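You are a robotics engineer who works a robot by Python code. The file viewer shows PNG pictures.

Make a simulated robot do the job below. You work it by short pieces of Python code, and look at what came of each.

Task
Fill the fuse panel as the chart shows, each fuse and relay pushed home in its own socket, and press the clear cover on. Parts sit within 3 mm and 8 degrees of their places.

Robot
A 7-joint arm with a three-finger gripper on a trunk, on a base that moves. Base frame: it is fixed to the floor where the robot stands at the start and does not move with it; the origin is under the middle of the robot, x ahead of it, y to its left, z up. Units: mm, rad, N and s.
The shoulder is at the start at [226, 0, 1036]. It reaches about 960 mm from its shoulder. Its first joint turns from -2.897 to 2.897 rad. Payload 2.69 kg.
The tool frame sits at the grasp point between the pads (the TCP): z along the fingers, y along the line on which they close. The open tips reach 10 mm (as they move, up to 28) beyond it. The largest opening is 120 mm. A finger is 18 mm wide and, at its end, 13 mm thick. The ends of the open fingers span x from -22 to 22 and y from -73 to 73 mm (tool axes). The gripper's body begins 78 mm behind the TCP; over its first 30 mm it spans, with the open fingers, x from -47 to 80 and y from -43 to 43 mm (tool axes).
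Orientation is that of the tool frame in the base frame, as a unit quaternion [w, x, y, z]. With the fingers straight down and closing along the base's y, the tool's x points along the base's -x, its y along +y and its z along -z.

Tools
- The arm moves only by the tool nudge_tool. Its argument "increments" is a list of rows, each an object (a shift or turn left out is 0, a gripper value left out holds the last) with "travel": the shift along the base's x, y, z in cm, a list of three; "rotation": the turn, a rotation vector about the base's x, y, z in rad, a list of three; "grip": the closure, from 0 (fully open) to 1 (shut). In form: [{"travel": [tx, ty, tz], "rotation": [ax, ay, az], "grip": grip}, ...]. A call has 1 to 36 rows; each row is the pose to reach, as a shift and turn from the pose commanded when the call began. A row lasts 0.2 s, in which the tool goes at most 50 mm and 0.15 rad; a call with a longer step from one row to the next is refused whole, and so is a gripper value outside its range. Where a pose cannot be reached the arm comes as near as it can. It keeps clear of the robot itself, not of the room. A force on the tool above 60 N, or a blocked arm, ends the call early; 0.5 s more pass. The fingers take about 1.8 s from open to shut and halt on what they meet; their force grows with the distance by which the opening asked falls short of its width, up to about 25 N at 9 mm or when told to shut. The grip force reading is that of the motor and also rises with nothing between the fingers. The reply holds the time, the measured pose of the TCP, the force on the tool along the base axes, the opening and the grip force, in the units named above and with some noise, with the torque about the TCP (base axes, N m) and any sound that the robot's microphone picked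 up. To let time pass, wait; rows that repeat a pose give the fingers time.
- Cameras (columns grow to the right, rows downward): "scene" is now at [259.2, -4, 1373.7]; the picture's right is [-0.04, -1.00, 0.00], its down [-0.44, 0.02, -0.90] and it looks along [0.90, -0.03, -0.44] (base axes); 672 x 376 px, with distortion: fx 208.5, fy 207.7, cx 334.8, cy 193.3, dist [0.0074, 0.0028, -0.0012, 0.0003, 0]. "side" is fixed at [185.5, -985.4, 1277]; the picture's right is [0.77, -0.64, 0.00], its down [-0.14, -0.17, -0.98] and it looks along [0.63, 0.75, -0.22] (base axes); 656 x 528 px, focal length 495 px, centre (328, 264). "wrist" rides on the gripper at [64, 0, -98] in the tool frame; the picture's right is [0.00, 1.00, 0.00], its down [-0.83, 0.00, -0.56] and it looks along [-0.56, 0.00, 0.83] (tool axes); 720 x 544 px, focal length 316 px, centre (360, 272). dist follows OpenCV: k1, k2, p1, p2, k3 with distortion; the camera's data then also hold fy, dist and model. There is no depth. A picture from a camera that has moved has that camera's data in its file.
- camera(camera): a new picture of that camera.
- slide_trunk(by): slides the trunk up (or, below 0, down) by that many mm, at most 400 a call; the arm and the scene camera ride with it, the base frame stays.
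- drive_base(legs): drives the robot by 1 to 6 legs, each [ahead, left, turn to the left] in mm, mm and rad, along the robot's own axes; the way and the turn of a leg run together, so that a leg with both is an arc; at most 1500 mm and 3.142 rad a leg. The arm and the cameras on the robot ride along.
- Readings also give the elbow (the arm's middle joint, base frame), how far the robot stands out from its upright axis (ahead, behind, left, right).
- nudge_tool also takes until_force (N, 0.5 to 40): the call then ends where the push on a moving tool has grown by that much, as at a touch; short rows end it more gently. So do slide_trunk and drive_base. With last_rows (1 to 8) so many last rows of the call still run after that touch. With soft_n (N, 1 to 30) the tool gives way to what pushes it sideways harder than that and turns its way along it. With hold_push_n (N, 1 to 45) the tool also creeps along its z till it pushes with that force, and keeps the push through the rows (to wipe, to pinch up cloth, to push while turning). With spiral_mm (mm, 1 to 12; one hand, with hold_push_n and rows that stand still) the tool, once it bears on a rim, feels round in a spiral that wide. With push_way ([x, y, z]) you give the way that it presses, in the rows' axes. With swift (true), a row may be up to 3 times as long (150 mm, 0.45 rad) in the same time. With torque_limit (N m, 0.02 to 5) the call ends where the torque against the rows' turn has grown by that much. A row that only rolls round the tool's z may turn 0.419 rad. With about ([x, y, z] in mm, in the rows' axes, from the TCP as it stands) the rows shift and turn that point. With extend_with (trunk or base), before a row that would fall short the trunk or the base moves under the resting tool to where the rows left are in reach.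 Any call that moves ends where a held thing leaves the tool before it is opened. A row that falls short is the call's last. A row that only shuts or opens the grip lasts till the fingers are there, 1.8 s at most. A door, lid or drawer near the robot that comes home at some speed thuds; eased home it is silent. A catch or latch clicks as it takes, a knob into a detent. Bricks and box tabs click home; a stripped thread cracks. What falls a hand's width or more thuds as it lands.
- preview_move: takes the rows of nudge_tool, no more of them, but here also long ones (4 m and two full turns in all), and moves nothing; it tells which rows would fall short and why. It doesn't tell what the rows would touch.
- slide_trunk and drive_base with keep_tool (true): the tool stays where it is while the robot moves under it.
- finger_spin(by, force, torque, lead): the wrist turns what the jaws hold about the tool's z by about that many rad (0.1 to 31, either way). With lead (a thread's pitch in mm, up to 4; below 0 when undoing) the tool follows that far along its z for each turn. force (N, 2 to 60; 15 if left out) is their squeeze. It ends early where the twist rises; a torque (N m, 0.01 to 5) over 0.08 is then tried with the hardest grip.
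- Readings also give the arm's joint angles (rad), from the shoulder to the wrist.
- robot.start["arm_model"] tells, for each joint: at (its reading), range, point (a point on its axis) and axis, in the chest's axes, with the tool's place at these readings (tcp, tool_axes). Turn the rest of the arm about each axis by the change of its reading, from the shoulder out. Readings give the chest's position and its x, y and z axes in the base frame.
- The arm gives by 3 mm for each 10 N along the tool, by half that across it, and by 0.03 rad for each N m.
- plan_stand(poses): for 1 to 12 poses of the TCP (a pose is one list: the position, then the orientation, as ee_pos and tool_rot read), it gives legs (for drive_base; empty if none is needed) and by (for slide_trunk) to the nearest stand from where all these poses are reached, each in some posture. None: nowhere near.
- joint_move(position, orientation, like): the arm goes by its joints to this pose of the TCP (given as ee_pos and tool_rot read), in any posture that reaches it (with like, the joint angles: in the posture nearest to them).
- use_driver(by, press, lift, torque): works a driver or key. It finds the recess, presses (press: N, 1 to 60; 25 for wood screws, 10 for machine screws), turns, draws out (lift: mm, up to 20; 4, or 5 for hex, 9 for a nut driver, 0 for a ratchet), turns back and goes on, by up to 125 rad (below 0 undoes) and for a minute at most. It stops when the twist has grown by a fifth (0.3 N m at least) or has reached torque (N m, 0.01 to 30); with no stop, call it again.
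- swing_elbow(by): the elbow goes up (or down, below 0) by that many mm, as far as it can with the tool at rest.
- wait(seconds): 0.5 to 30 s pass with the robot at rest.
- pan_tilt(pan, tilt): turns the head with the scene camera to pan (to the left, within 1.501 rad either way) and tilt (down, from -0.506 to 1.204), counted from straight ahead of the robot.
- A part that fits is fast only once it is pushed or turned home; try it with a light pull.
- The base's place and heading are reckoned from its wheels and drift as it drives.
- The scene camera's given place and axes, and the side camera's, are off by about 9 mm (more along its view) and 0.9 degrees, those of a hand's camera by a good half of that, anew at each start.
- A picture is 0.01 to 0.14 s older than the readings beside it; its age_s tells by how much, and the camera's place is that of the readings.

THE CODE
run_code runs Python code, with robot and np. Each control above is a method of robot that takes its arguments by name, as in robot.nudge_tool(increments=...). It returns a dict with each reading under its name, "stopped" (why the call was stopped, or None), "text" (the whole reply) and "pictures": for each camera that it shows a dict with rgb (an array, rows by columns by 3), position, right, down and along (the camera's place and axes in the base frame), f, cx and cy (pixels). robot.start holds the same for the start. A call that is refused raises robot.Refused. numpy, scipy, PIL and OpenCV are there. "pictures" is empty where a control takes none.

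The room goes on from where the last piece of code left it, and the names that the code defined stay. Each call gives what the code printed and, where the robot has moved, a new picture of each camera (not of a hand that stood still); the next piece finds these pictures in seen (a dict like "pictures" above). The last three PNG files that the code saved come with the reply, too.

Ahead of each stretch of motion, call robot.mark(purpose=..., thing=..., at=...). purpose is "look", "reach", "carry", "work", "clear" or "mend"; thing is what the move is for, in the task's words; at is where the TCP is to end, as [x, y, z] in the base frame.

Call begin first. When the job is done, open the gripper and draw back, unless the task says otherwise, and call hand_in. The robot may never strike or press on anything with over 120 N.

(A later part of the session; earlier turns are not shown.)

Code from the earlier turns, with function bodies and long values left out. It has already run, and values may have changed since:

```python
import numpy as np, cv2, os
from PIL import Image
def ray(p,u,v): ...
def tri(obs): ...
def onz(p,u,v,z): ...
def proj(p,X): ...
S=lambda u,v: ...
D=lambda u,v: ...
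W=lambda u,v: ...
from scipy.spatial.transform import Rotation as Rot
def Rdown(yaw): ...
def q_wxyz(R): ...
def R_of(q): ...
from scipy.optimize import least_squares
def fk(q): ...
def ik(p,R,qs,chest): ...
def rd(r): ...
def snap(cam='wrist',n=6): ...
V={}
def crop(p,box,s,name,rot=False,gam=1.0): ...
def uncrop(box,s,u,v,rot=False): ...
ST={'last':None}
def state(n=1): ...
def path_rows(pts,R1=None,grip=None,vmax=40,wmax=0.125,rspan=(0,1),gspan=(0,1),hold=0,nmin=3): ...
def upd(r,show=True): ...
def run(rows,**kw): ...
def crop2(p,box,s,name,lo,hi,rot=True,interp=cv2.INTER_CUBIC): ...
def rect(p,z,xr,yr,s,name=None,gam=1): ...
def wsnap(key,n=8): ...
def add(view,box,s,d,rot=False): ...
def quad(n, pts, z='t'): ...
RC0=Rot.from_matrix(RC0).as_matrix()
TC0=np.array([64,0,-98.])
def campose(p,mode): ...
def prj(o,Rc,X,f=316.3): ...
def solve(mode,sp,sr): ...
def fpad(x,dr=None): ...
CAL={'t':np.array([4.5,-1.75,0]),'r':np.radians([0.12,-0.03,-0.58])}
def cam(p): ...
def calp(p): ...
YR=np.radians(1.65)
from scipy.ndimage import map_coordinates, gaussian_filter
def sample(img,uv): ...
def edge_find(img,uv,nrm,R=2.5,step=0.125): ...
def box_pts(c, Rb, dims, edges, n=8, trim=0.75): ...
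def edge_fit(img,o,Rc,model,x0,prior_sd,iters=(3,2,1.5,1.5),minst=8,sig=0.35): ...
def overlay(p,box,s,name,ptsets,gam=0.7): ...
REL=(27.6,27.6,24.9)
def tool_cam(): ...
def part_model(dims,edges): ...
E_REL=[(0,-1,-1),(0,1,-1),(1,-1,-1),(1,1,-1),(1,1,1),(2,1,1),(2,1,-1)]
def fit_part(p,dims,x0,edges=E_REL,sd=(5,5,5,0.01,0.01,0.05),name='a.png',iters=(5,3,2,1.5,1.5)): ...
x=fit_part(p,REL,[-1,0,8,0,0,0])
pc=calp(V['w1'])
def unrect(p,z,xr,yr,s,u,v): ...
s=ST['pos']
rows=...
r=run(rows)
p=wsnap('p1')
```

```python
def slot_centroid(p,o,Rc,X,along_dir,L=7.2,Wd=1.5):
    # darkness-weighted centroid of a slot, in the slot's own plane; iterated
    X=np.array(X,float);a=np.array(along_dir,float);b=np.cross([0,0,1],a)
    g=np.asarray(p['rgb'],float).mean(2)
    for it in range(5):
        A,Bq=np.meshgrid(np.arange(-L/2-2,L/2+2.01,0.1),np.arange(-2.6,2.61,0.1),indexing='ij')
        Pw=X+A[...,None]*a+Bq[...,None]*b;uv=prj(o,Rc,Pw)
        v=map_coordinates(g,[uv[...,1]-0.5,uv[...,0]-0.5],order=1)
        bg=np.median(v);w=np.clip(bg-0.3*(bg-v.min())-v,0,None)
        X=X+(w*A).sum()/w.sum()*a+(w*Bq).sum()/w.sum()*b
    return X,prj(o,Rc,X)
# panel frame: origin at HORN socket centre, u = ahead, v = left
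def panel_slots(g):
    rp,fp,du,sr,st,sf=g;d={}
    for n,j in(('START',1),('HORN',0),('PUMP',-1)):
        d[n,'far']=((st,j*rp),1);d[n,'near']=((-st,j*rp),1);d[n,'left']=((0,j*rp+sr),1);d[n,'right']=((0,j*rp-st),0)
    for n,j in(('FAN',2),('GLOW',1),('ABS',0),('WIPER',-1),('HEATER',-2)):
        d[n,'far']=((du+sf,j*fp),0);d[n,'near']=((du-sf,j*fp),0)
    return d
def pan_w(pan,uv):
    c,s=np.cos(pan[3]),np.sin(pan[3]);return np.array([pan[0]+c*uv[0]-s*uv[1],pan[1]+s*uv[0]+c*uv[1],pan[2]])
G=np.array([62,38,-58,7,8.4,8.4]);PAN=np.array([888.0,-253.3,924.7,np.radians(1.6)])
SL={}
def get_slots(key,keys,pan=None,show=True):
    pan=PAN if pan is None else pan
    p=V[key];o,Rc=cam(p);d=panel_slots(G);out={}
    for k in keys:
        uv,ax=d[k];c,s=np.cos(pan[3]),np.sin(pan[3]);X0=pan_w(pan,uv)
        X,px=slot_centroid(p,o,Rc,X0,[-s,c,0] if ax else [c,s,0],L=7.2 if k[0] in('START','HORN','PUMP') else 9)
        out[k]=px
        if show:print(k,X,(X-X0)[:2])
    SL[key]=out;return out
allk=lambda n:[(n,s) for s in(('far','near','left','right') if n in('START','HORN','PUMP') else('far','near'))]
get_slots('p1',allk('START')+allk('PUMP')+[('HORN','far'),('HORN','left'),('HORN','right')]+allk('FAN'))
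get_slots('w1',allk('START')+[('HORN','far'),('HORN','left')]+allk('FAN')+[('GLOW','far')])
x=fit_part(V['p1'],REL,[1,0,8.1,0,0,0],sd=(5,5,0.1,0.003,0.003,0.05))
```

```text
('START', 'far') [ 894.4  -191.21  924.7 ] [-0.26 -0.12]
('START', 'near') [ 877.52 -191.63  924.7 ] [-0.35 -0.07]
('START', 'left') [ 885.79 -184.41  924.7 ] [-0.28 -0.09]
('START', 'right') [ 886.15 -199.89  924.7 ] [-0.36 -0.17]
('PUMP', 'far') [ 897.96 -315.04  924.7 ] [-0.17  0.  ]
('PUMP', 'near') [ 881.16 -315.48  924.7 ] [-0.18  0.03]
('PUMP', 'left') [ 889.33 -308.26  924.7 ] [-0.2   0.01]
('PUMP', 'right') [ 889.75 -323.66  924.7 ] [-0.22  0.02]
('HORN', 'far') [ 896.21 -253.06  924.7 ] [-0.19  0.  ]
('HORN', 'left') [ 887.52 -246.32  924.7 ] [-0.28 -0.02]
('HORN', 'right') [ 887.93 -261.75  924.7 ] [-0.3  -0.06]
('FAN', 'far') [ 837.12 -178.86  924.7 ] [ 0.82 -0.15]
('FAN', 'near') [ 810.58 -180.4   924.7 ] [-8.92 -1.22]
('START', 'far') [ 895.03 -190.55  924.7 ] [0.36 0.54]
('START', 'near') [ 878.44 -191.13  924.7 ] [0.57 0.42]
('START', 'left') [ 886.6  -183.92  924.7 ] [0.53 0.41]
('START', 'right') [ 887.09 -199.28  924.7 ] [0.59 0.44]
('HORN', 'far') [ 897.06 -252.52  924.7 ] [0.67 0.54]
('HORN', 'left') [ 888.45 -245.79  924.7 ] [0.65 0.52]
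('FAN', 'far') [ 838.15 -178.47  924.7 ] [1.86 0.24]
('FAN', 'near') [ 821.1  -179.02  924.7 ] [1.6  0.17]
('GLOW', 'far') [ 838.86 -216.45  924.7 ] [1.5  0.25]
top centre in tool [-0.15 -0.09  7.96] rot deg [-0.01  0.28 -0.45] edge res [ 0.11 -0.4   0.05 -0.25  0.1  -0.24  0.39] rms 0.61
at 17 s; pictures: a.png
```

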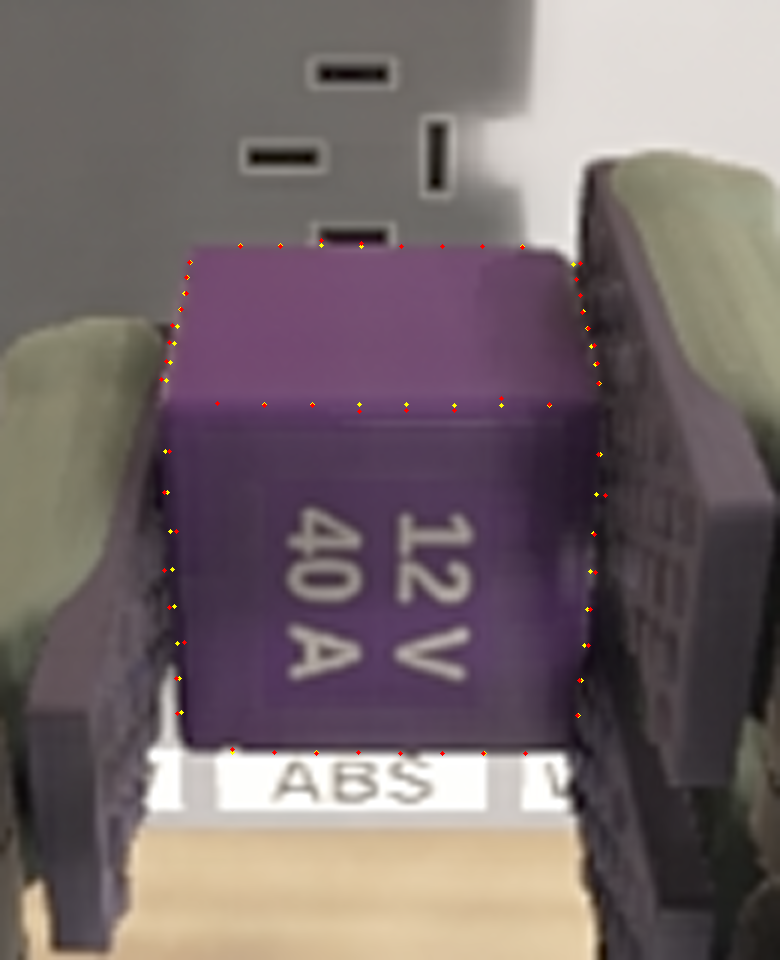

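```python
PAN=np.array([887.78,-253.32,924.65,np.radians(1.66)]);G=np.array([62,38,-57.0,7,8.42,8.45])
SOCK={'START':(0,62),'HORN':(0,0),'PUMP':(0,-62),'FAN':(-57,76),'GLOW':(-57,38),'ABS':(-57,0),'WIPER':(-57,-38),'HEATER':(-57,-76)}
def tipw(tip): return ST['pos']+ST['R'].apply(tip)
tip=np.array([-0.1,-0.1,45.3])
Rt=Rdown(-np.pi+PAN[3]-np.radians(0.2))
goal=pan_w(PAN,SOCK['HORN'])+[0,0,4]-Rt.apply(tip);print(goal)
r=run(path_rows([[goal[0],goal[1],990],goal],Rt,vmax=14))
p=wsnap('p2');print('tip',tipw(tip),'socket',pan_w(PAN,SOCK['HORN']))
crop(p,(180,120,540,340),3.5,'a.png',gam=0.7)
```

```text
[ 887.88 -253.42  973.95]
t 18.0 stop None pos [888.5, -254.9, 974.7] yaw/tilt deg [-178.4    -0.11    0.  ] F [-0.3, 0.2, 0.2] T [-0.01, -0.06, 0.0] w 28.1 gf 24.3 {}
tip [ 888.49 -254.8   929.4 ] socket [ 887.78 -253.32  924.65]
at 18 s; pictures: scene, wrist, side, a.png
```

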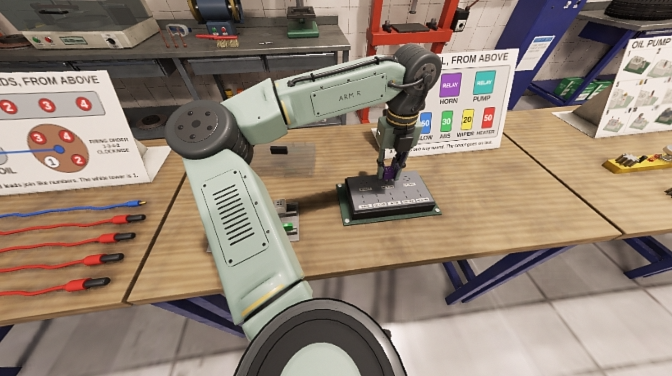

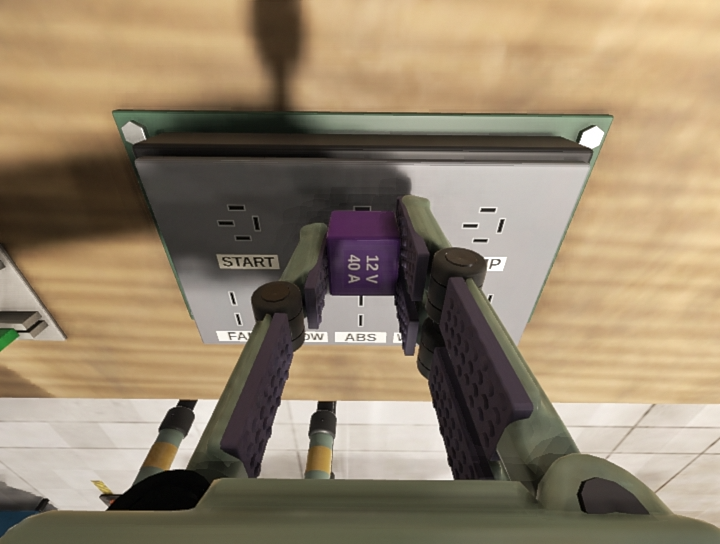

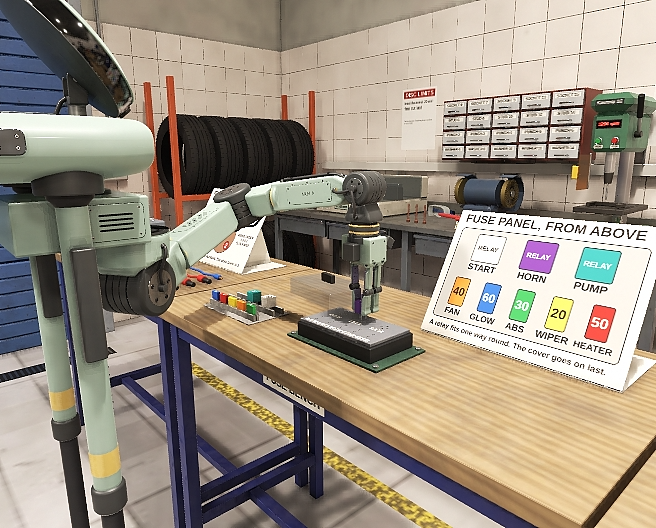

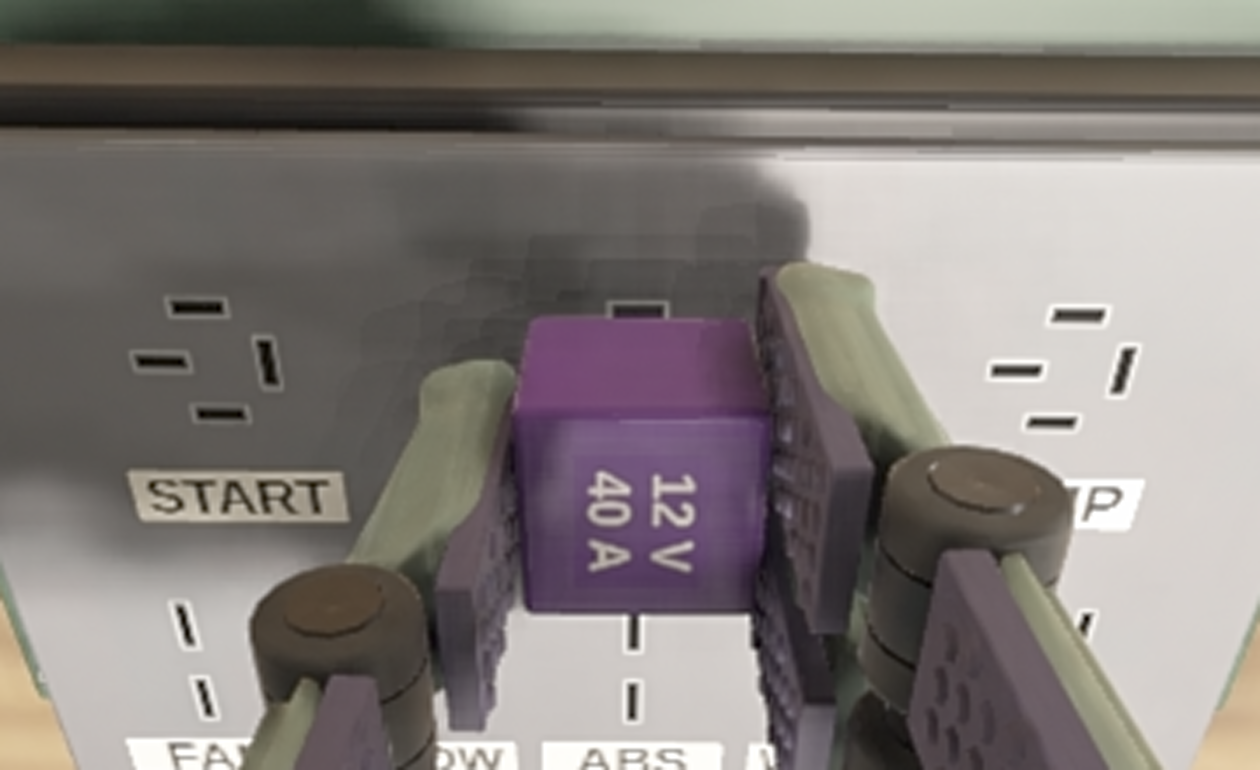

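```python
def locate(key,keys,show=True):
    """panel pose as this picture shows it, in the frame of this picture's readings"""
    sl=get_slots(key,keys,show=False);p=V[key];o,Rc=cam(p);d=panel_slots(G)
    def f(x): return np.r_[np.concatenate([(prj(o,Rc,pan_w(x,d[k][0]))-sl[k])/0.15 for k in sl]),(x[2]-PAN[2])/0.5]
    s=least_squares(f,PAN,loss='soft_l1')
    if show: print('panel',s.x[:3],np.degrees(s.x[3]).round(2),'res px',(s.fun[:-1]*0.15).round(2))
    return s.x
pan=locate('p2',allk('START')+allk('PUMP')+allk('FAN')+[('ABS','near')])
print('tip',tipw(tip),'socket',pan_w(pan,SOCK['HORN']))
locate('p1',allk('START')+allk('PUMP')+[('HORN','far'),('HORN','left'),('HORN','right'),('FAN','far')])
x=fit_part(V['p2'],REL,[0,0,8.1,0,0,0],sd=(5,5,0.1,0.003,0.003,0.05),name=None)
```

```text
panel [ 888.2  -254.27  925.77] 1.77 res px [ 0.12 -0.09  0.06 -0.04  0.14 -0.02 -0.04 -0.02 -0.15  0.07 -0.01 -0.13  0.01 -0.18 -0.04  0.04 -0.15  0.03 -0.07  0.48  0.14  0.62]
tip [ 888.49 -254.8   929.4 ] socket [ 888.2  -254.27  925.77]
panel [ 887.68 -253.34  924.52] 1.65 res px [-0.04  0.05  0.06 -0.05  0.04  0.05 -0.11 -0.1  -0.05  0.03  0.02  0.05 -0.01 -0.    0.02 -0.04  0.05  0.08  0.05 -0.04 -0.01 -0.09 -0.03  0.05]
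top centre in tool [-0.57 -0.05  7.8 ] rot deg [ 0.19  2.59 -0.53] edge res [-0.24 -0.33  0.04 -0.21  0.06 -0.35  0.72] rms 0.62
at 18 s; pictures: none, as the robot has not moved
```

```python
robot.mark(purpose="work",thing="push the purple relay home in the HORN socket",at=[888,-254,958])
d=pan_w(pan,SOCK['HORN'])-tipw(tip);print(d)
rows=[{'travel':[d[0]/10,d[1]/10,-z/10]} for z in (1.5,3,5,7,9,11,13,15,17)]
r=run(rows,until_force=8);print(r['text'])
p=wsnap('p3');pan3=locate('p3',allk('START')+allk('PUMP')+allk('FAN')+[('ABS','near')]);print('tip',tipw(tip),'socket',pan_w(pan3,SOCK['HORN']))
crop(p,(180,120,540,340),3.5,'a.png',gam=0.7)
```

```text
[-0.29  0.53 -3.63]
t 20.5 stop stopped in row 9: the force on the tool changed by as much as was asked; the commanded pose now lies on the row's line, as far along as the tool got pos [888.3, -254.6, 961.9] yaw/tilt deg [-178.4    0.    -0. ] F [-0.3, -0.2, -2.2] T [0.02, 0.07, -0.04] w 28.1 gf 24.0 {}
time: 20.5
ee_pos: [888.3, -254.6, 961.9]
tool_rot: [0.0, 1.0, 0.014, 0.0]
ft_force: [-0.3, -0.2, -2.2]
wrist_torque: [0.02, 0.07, -0.04]
grip_width: 28.1
finger_force: 24.0
joint angles: [-0.552, 1.868, 1.358, 1.892, -1.923, -1.67, 1.723]
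elbow: [792.8, 92.9, 1145.8]
joints allow a turn about the tool's z of: [1.222, -4.712]
trunk travel left (down, up): [-614.0, -1.0]
robot x, y, heading: [255.0, -60.0, 0.0]
stands out: [719.0, 306.0, 306.0, 306.0]
chest position: [382.3, -58.9, 1036.4]
chest axes: [[1.0, -0.0005, -0.0001], [0.0005, 1.0, 0.0001], [0.0001, -0.0001, 1.0]]
head pan, tilt: [-0.101, 0.848]
stopped in row 9: the force on the tool changed by as much as was asked; the commanded pose now lies on the row's line, as far along as the tool got
panel [ 889.03 -254.25  924.77] 1.73 res px [ 0.02  0.    0.11 -0.06  0.06 -0.16  0.04 -0.02 -0.17  0.07  5.36 -1.74 -0.03  0.14 -0.06 -0.2  -0.08  0.05 -0.02  0.49 -0.09  0.6 ]
tip [ 888.2 -254.5  916.6] socket [ 889.03 -254.25  924.77]
at 20 s; pictures: scene, wrist, side, a.png
```

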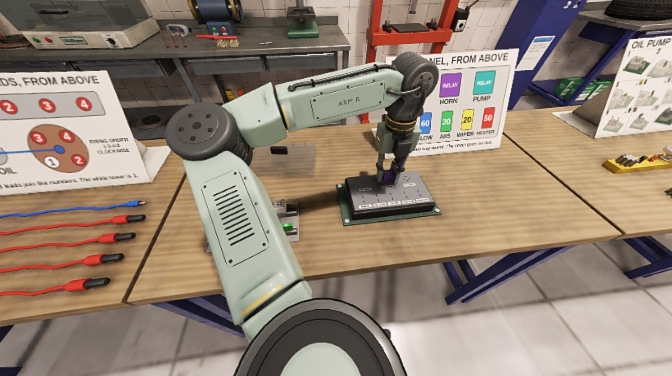

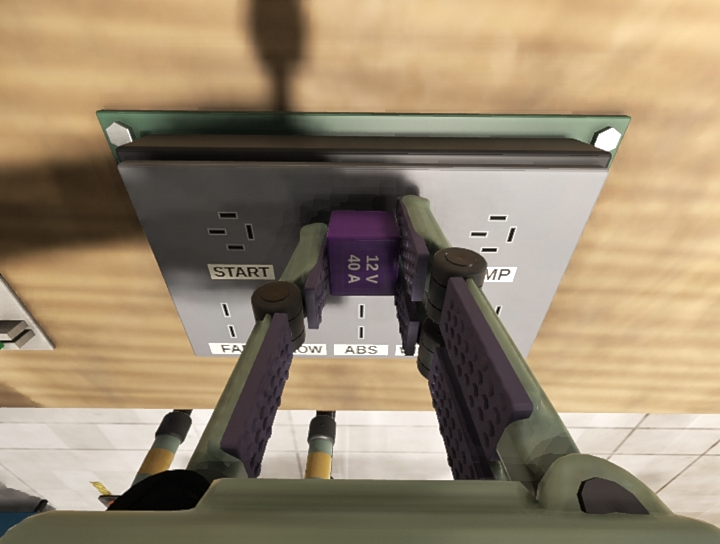

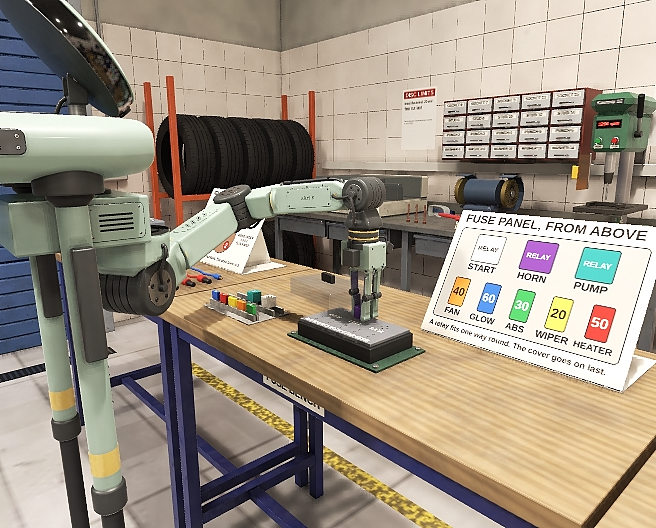

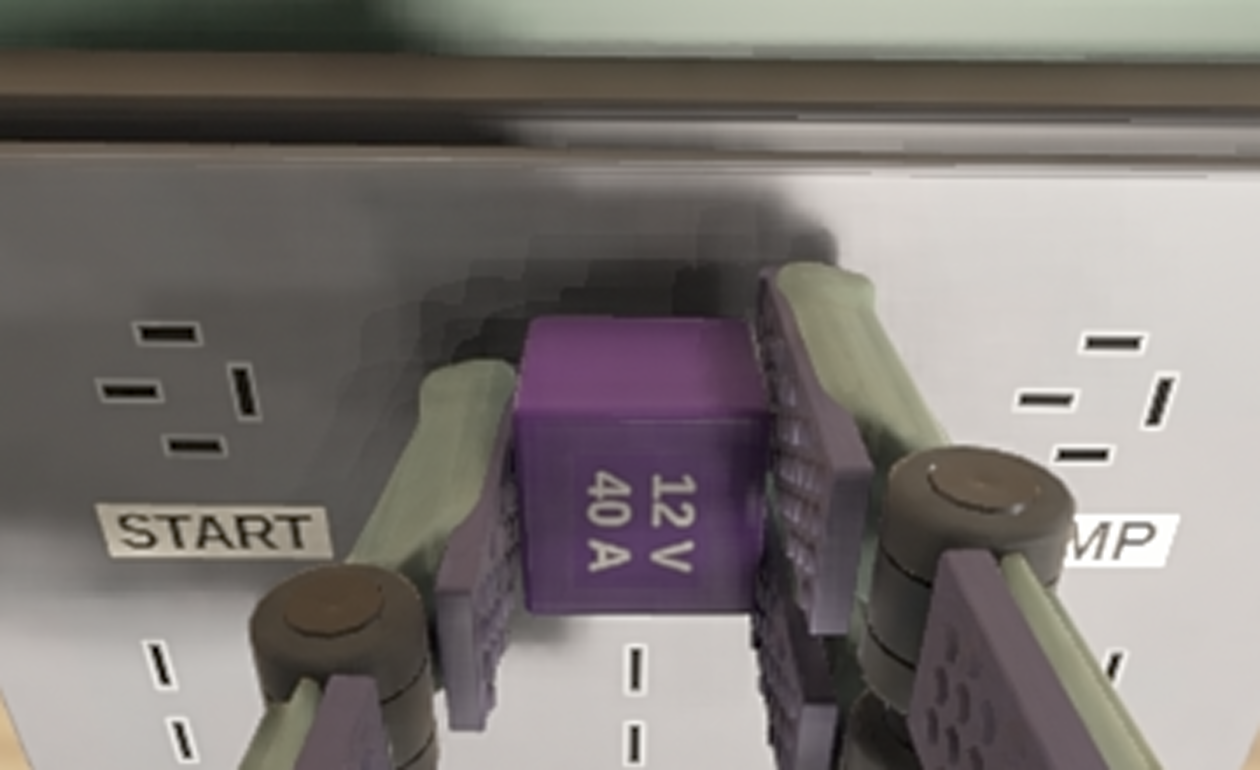

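```python
rows=[{'travel':[0.02,0.01,-z/10]} for z in (2,4,6,8,10,11.5,13,14.5,16)]
r=run(rows,until_force=28);print(r['text'])
p=wsnap('p4');K1=allk('START')+[('PUMP','far'),('PUMP','left'),('PUMP','right')]+allk('FAN')+allk('ABS')
pan4=locate('p4',K1);print('tip',tipw(tip),'socket',pan_w(pan4,SOCK['HORN']))
x=fit_part(p,REL,[0,0,8.0,0,0,0],sd=(5,5,3,0.003,0.003,0.05),name=None)
crop(p,(180,120,540,340),3.5,'a.png',gam=0.7)
crop(snap('side'),(320,270,410,350),10,'b.png')
```

```text
t 22.5 stop None pos [889.1, -254.5, 955.2] yaw/tilt deg [-178.51   -0.12   -0.11] F [-0.9, 1.6, 19.7] T [0.07, 0.14, -0.01] w 28.1 gf 23.9 {'heard': 'snap'}
time: 22.5
ee_pos: [889.1, -254.5, 955.2]
tool_rot: [0.001, 1.0, 0.013, 0.001]
ft_force: [-0.9, 1.6, 19.7]
wrist_torque: [0.07, 0.14, -0.01]
grip_width: 28.1
finger_force: 23.9
joint angles: [-0.55, 1.854, 1.365, 1.897, -1.906, -1.667, 1.721]
elbow: [793.0, 92.8, 1143.0]
joints allow a turn about the tool's z of: [1.222, -4.712]
trunk travel left (down, up): [-614.0, -1.0]
robot x, y, heading: [254.9, -60.0, 0.0]
stands out: [719.0, 306.0, 306.0, 306.0]
chest position: [381.5, -58.0, 1037.3]
chest axes: [[1.0, -0.0004, 0.0015], [0.0004, 1.0, -0.0005], [-0.0015, 0.0005, 1.0]]
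head pan, tilt: [-0.101, 0.848]
heard: snap
panel [ 889.91 -254.27  923.68] 1.68 res px [ 0.27  0.   -0.09 -0.17  0.04 -0.13  0.06 -0.03 -0.07  0.02  0.04 -0.18 -0.06 -0.06 -0.07  0.09  0.02  0.6  -0.05  0.16 -0.    0.63]
tip [ 889.09 -254.49  909.9 ] socket [ 889.91 -254.27  923.68]
top centre in tool [ 0.38 -0.24  6.96] rot deg [-0.07  0.15 -0.67] edge res [ 0.26 -0.02  0.28 -0.39 -0.17 -0.39  0.12] rms 0.42
at 23 s; pictures: scene, wrist, side, a.png, b.png
```

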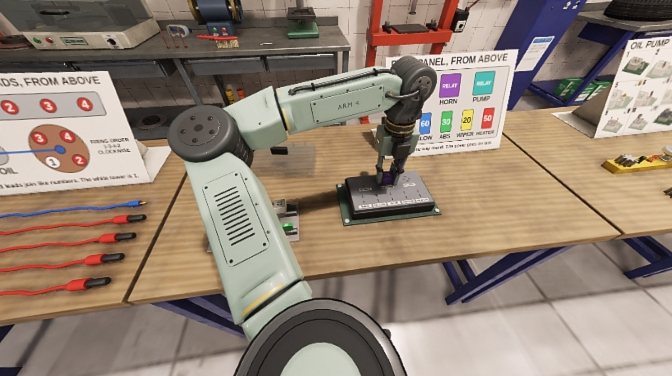

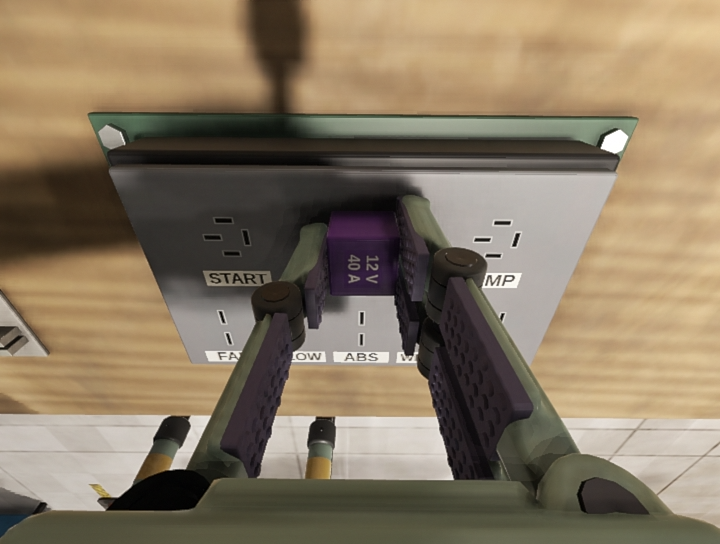

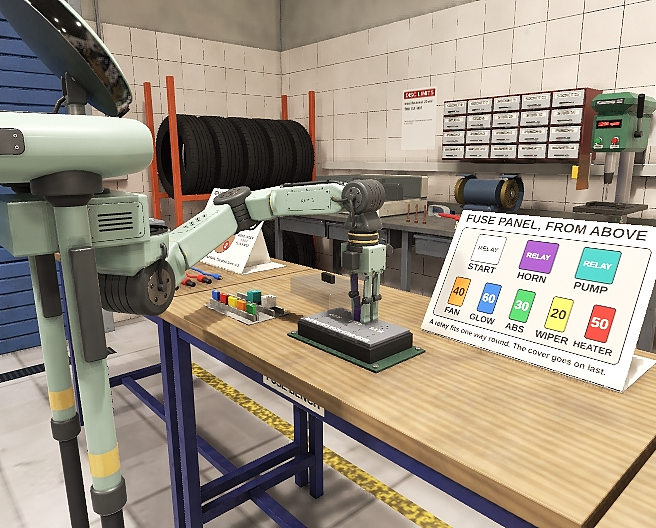

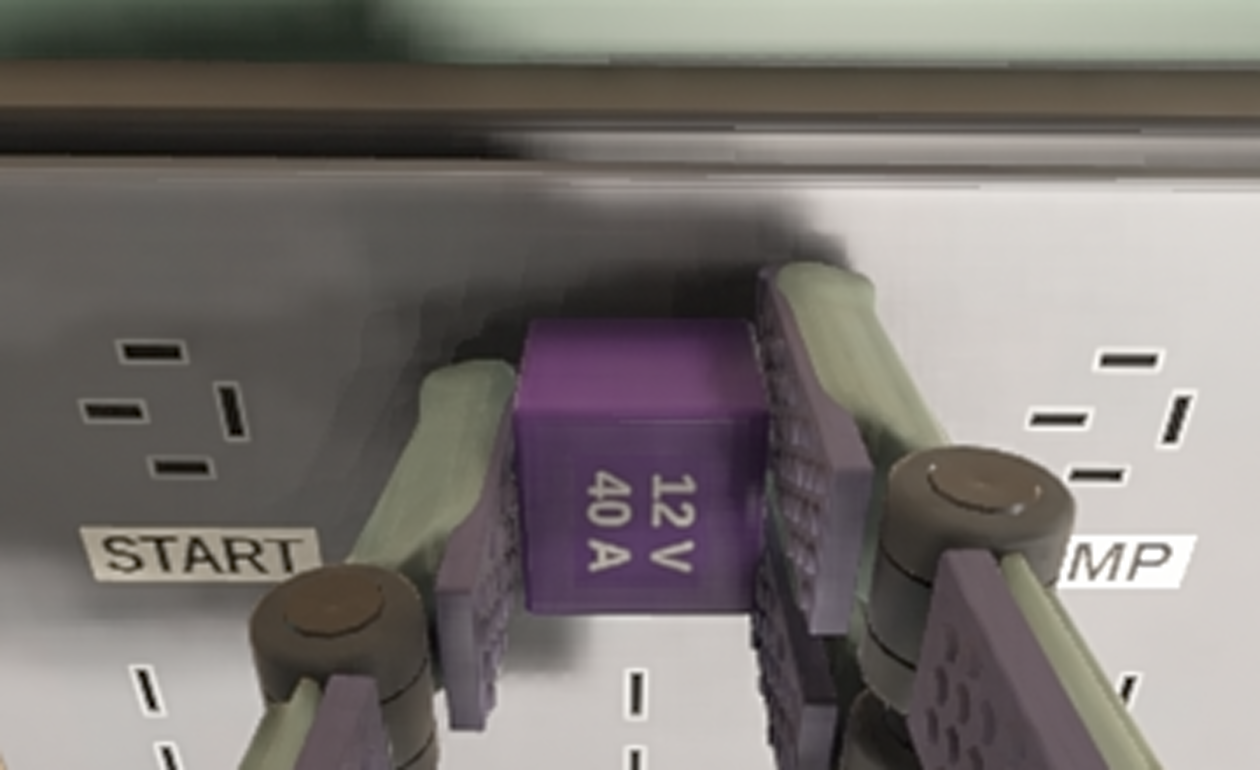

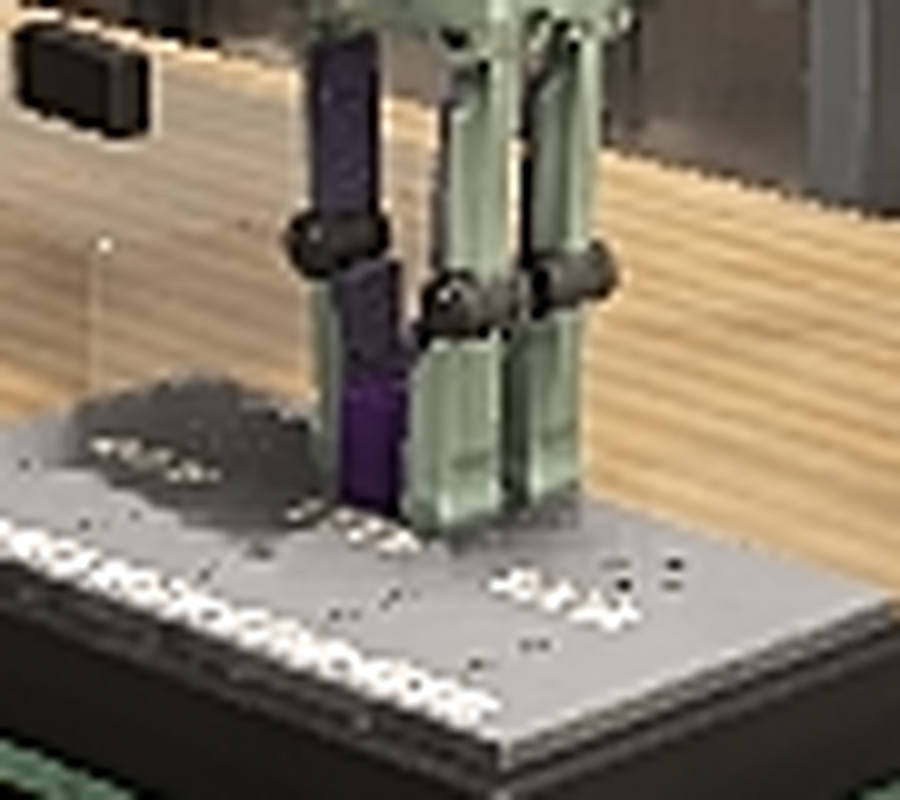

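```python
robot.mark(purpose="work",thing="try the purple relay with a light pull",at=[889,-254.5,957])
r=run([{'travel':[0,0,z/10]} for z in (5,9.5,12,12)])
p=wsnap('p5');pan5=locate('p5',K1);print('tcp above panel',ST['pos'][2]-pan5[2])
```

```text
t 23.4 stop None pos [889.2, -254.6, 955.2] yaw/tilt deg [-178.51    0.23   -0.  ] F [-1.2, -0.1, -6.6] T [0.02, 0.04, -0.03] w 28.1 gf 24.0 {}
panel [ 889.83 -254.3   923.72] 1.67 res px [ 0.08  0.01 -0.01 -0.09 -0.11 -0.02  0.03 -0.03 -0.1   0.03  0.09 -0.1  -0.02  0.01 -0.01 -0.08  0.09  0.3  -0.02  0.01 -0.    0.35]
tcp above panel 31.47835740052028
at 23 s; pictures: scene, wrist, side
```

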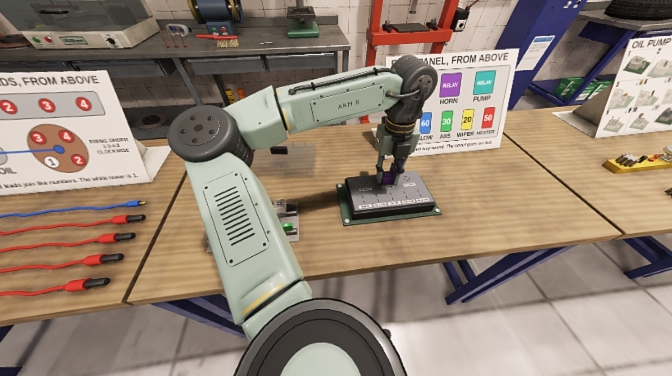

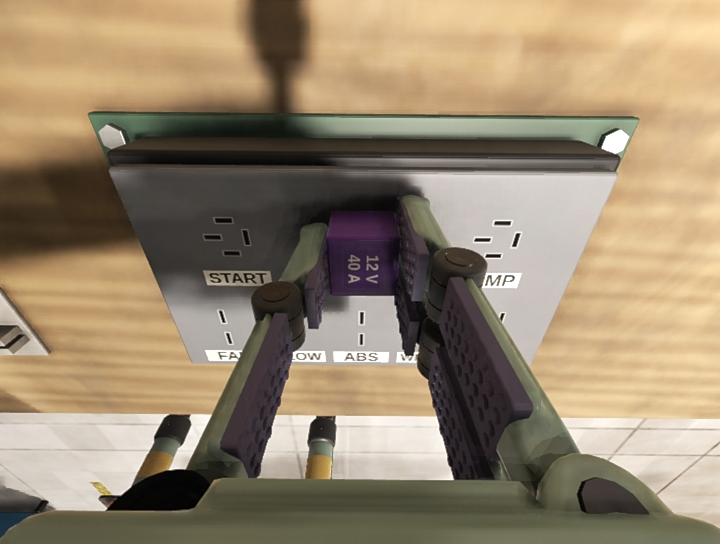

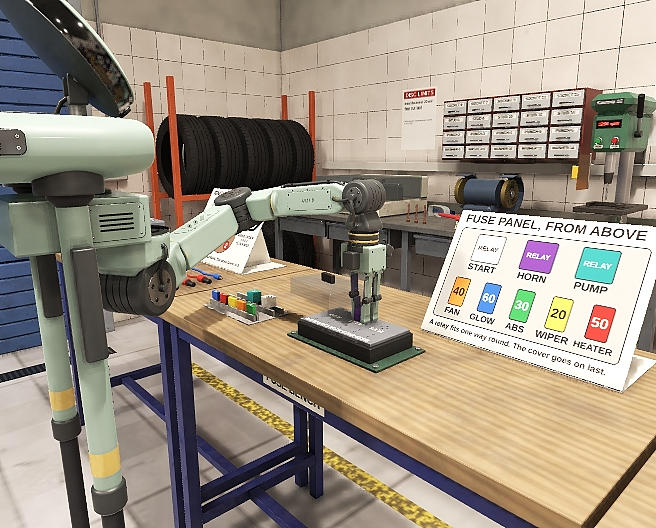

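```python
def release(thing,grip,up=28):
    s=ST['pos'];robot.mark(purpose="clear",thing=thing,at=[float(s[0]),float(s[1]),float(s[2]+up+2)])
    return run([{'grip':grip}]+[{'travel':[0,0,up*k/10],'grip':grip} for k in(0.2,0.6,1.0)])
def reach(thing,goal,R,grip=None,top=1000):
    s=ST['pos'];g=np.array(goal,float);robot.mark(purpose="reach",thing=thing,at=g.tolist())
    rows=path_rows([[s[0],s[1],top+10],[g[0],g[1],top+15],[g[0],g[1],top],[g[0],g[1],g[2]+35],g],R,grip=grip,rspan=(0.03,0.8),wmax=0.145,vmax=46,gspan=(0.1,0.5))
    return rows
release("purple HORN relay",0.65)
rows=reach("teal PUMP relay",[839.3,104.8,930],Rdown(-np.pi/2+YR))
print(len(rows));print(np.array([ST['pos']+10*np.array(x['travel']) for x in rows]).round())
r=run(rows)
p=wsnap('t1');x=fit_part(p,REL,list(p['R'].inv().apply(np.array([839.1,105,922])-p['tcp']))+[0,0,0]);print(p['tcp']+p['R'].apply(x[:3]))
```

```text
t 26.2 stop None pos [887.8, -253.9, 985.5] yaw/tilt deg [-178.51    0.11   -0.  ] F [-0.3, 0.2, 0.5] T [-0.03, 0.01, 0.01] w 42.2 gf 0.1 {}
19
[[ 888. -252.  988.]
 [ 886. -244.  992.]
 [ 885. -230.  995.]
 [ 882. -209.  998.]
 [ 878. -182. 1001.]
 [ 874. -154. 1003.]
 [ 870. -125. 1004.]
 [ 867.  -97. 1004.]
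 [ 863.  -68. 1005.]
 [ 859.  -40. 1004.]
 [ 855.  -12. 1003.]
 [ 851.   17. 1001.]
 [ 847.   45.  997.]
 [ 844.   73.  990.]
 [ 841.   95.  976.]
 [ 839.  104.  957.]
 [ 839.  105.  942.]
 [ 839.  105.  933.]
 [ 839.  105.  930.]]
t 30.3 stop None pos [839.4, 104.7, 930.2] yaw/tilt deg [-88.06   0.24   0.08] F [0.0, -1.7, 0.0] T [0.01, 0.04, -0.02] w 42.2 gf 0.0 {}
top centre in tool [-0.44 -0.54  7.33] rot deg [-0.76 -0.8   0.58] edge res [ 0.12  0.16 -0.44  0.12  0.28  0.06 -0.58] rms 0.5
[838.84 104.25 922.88]
at 30 s; pictures: scene, wrist, side, a.png
```

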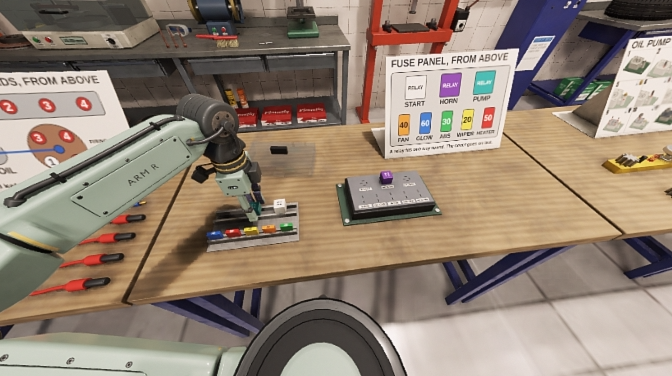

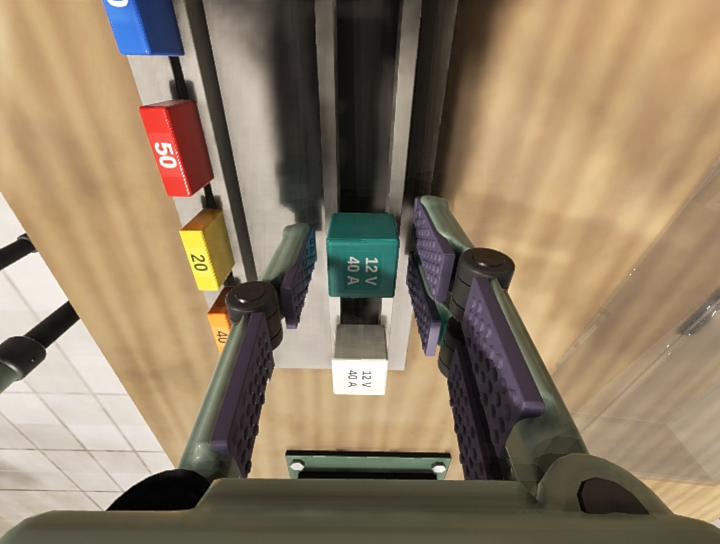

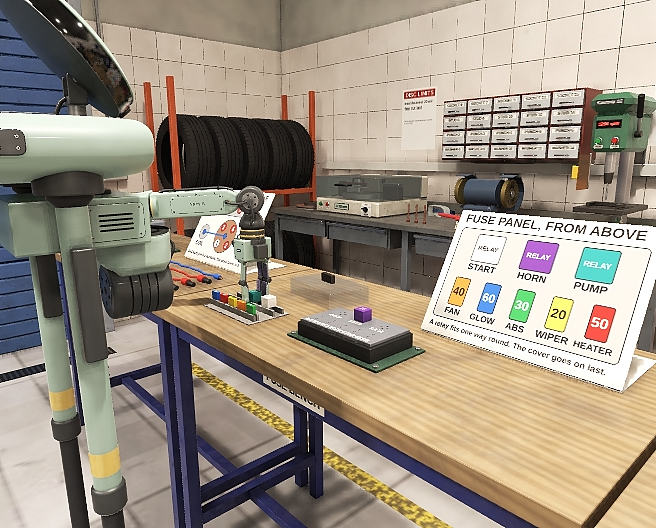

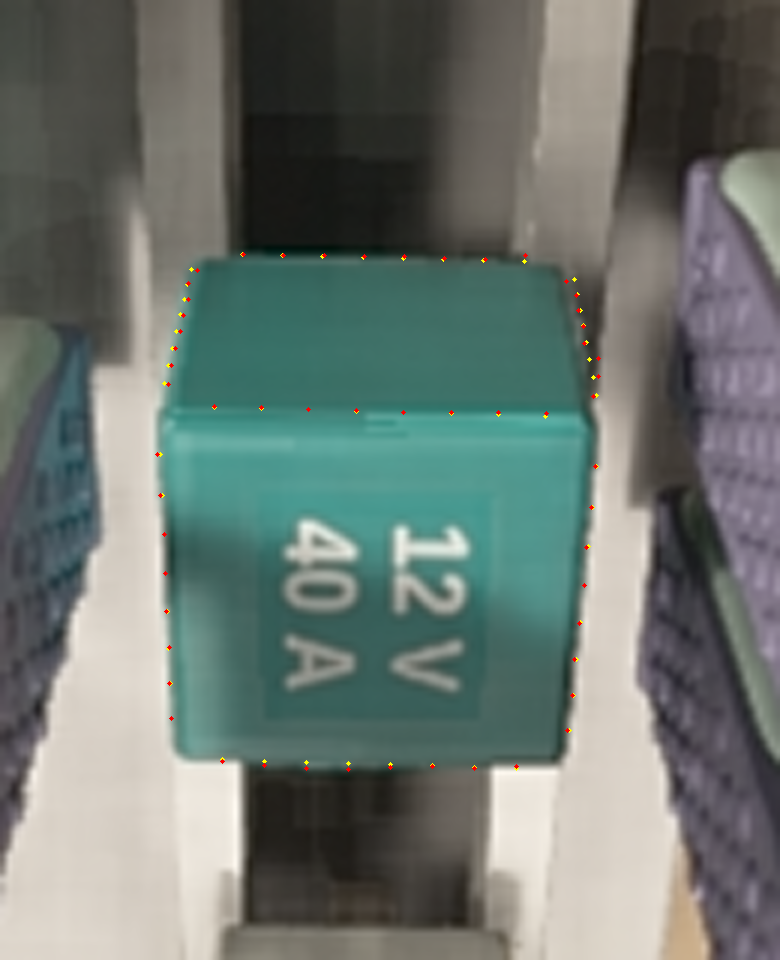

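```python
PAN=np.array([888.6,-254.1,924.6,np.radians(1.68)]);G[2]=-57.2
for k in SOCK:
    if SOCK[k][0]<0: SOCK[k]=(G[2],SOCK[k][1])
def close(d=(0,0,0)):
    t=[float(v)/10 for v in d]
    if np.linalg.norm(d)<0.01: return run([{'grip':1.0}])
    return run([{'travel':t,'grip':min(1,ST['grip']+0.06)},{'travel':t,'grip':1.0},{'travel':t,'grip':1.0}])
def carry_rows(goal,R,top=1045,low=1010):
    s=ST['pos'];g=np.array(goal,float)
    return path_rows([[s[0],s[1],s[2]+60],[s[0],s[1],top],[g[0],g[1],top+10],[g[0],g[1],top],[g[0],g[1],low],g],R,rspan=(0.17,0.88),wmax=0.148,vmax=46)
def show(rows): print(np.array([ST['pos']+10*np.array(x['travel']) for x in rows]).round().T)
r=close()
p=wsnap('t2');x=fit_part(p,REL,[-0.5,0,7.6,0,0,0],sd=(5,5,0.1,0.003,0.003,0.05),name=None)
assert 26<r['grip_width']<30
tip=np.array([x[0]+0.5,x[1]-0.1,45.0])
Rt=Rdown(-np.pi+PAN[3]-np.radians(0.2))
goal=pan_w(PAN,SOCK['PUMP'])+[0,0,6]-Rt.apply(tip);print(goal)
robot.mark(purpose="carry",thing="teal relay to the PUMP socket",at=goal.round(1).tolist())
rows=carry_rows(goal,Rt);show(rows)
r=run(rows)
p=wsnap('t3');x=fit_part(p,REL,[-0.5,0,7.6,0,0,0],sd=(5,5,0.1,0.003,0.003,0.05),name='b.png')
crop(p,(60,120,540,360),3,'a.png',gam=0.7)
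```

```text
t 31.3 stop None pos [839.4, 104.6, 930.4] yaw/tilt deg [-88.06   0.24   0.08] F [0.5, 0.5, 0.8] T [0.01, 0.04, 0.0] w 28.0 gf 24.6 {'mean force': [0.02, 0.1, 0.12]}
top centre in tool [ 0.03 -0.22  7.08] rot deg [ 0.02 -0.73 -0.41] edge res [ 0.36 -0.51 -0.21  0.13  0.    0.39 -0.28] rms 0.58
[ 889.9 -316.4  975.6]
[[ 839.  839.  840.  841.  844.  847.  851.  855.  858.  862.  866.  870.  874.  878.  881.  885.  888.  890.  890.  890.  890.]
 [ 105.  104.  101.   90.   68.   39.    8.  -23.  -55.  -86. -118. -150. -182. -214. -246. -277. -302. -315. -316. -316. -316.]
 [ 933.  943.  958.  976.  992. 1004. 1014. 1021. 1026. 1031. 1034. 1036. 1037. 1037. 1035. 1030. 1020. 1003.  988.  979.  976.]]
t 35.8 stop None pos [891.3, -315.8, 975.7] yaw/tilt deg [-178.74   -0.     -0.23] F [0.7, -0.2, -0.9] T [-0.04, -0.01, -0.03] w 28.0 gf 24.9 {}
top centre in tool [-1.21 -0.2   7.64] rot deg [ 0.1   2.96 -0.33] edge res [-0.41 -0.1   0.28 -0.27  0.02 -0.36  0.3 ] rms 0.68
at 36 s; pictures: scene, wrist, side, b.png, a.png
```

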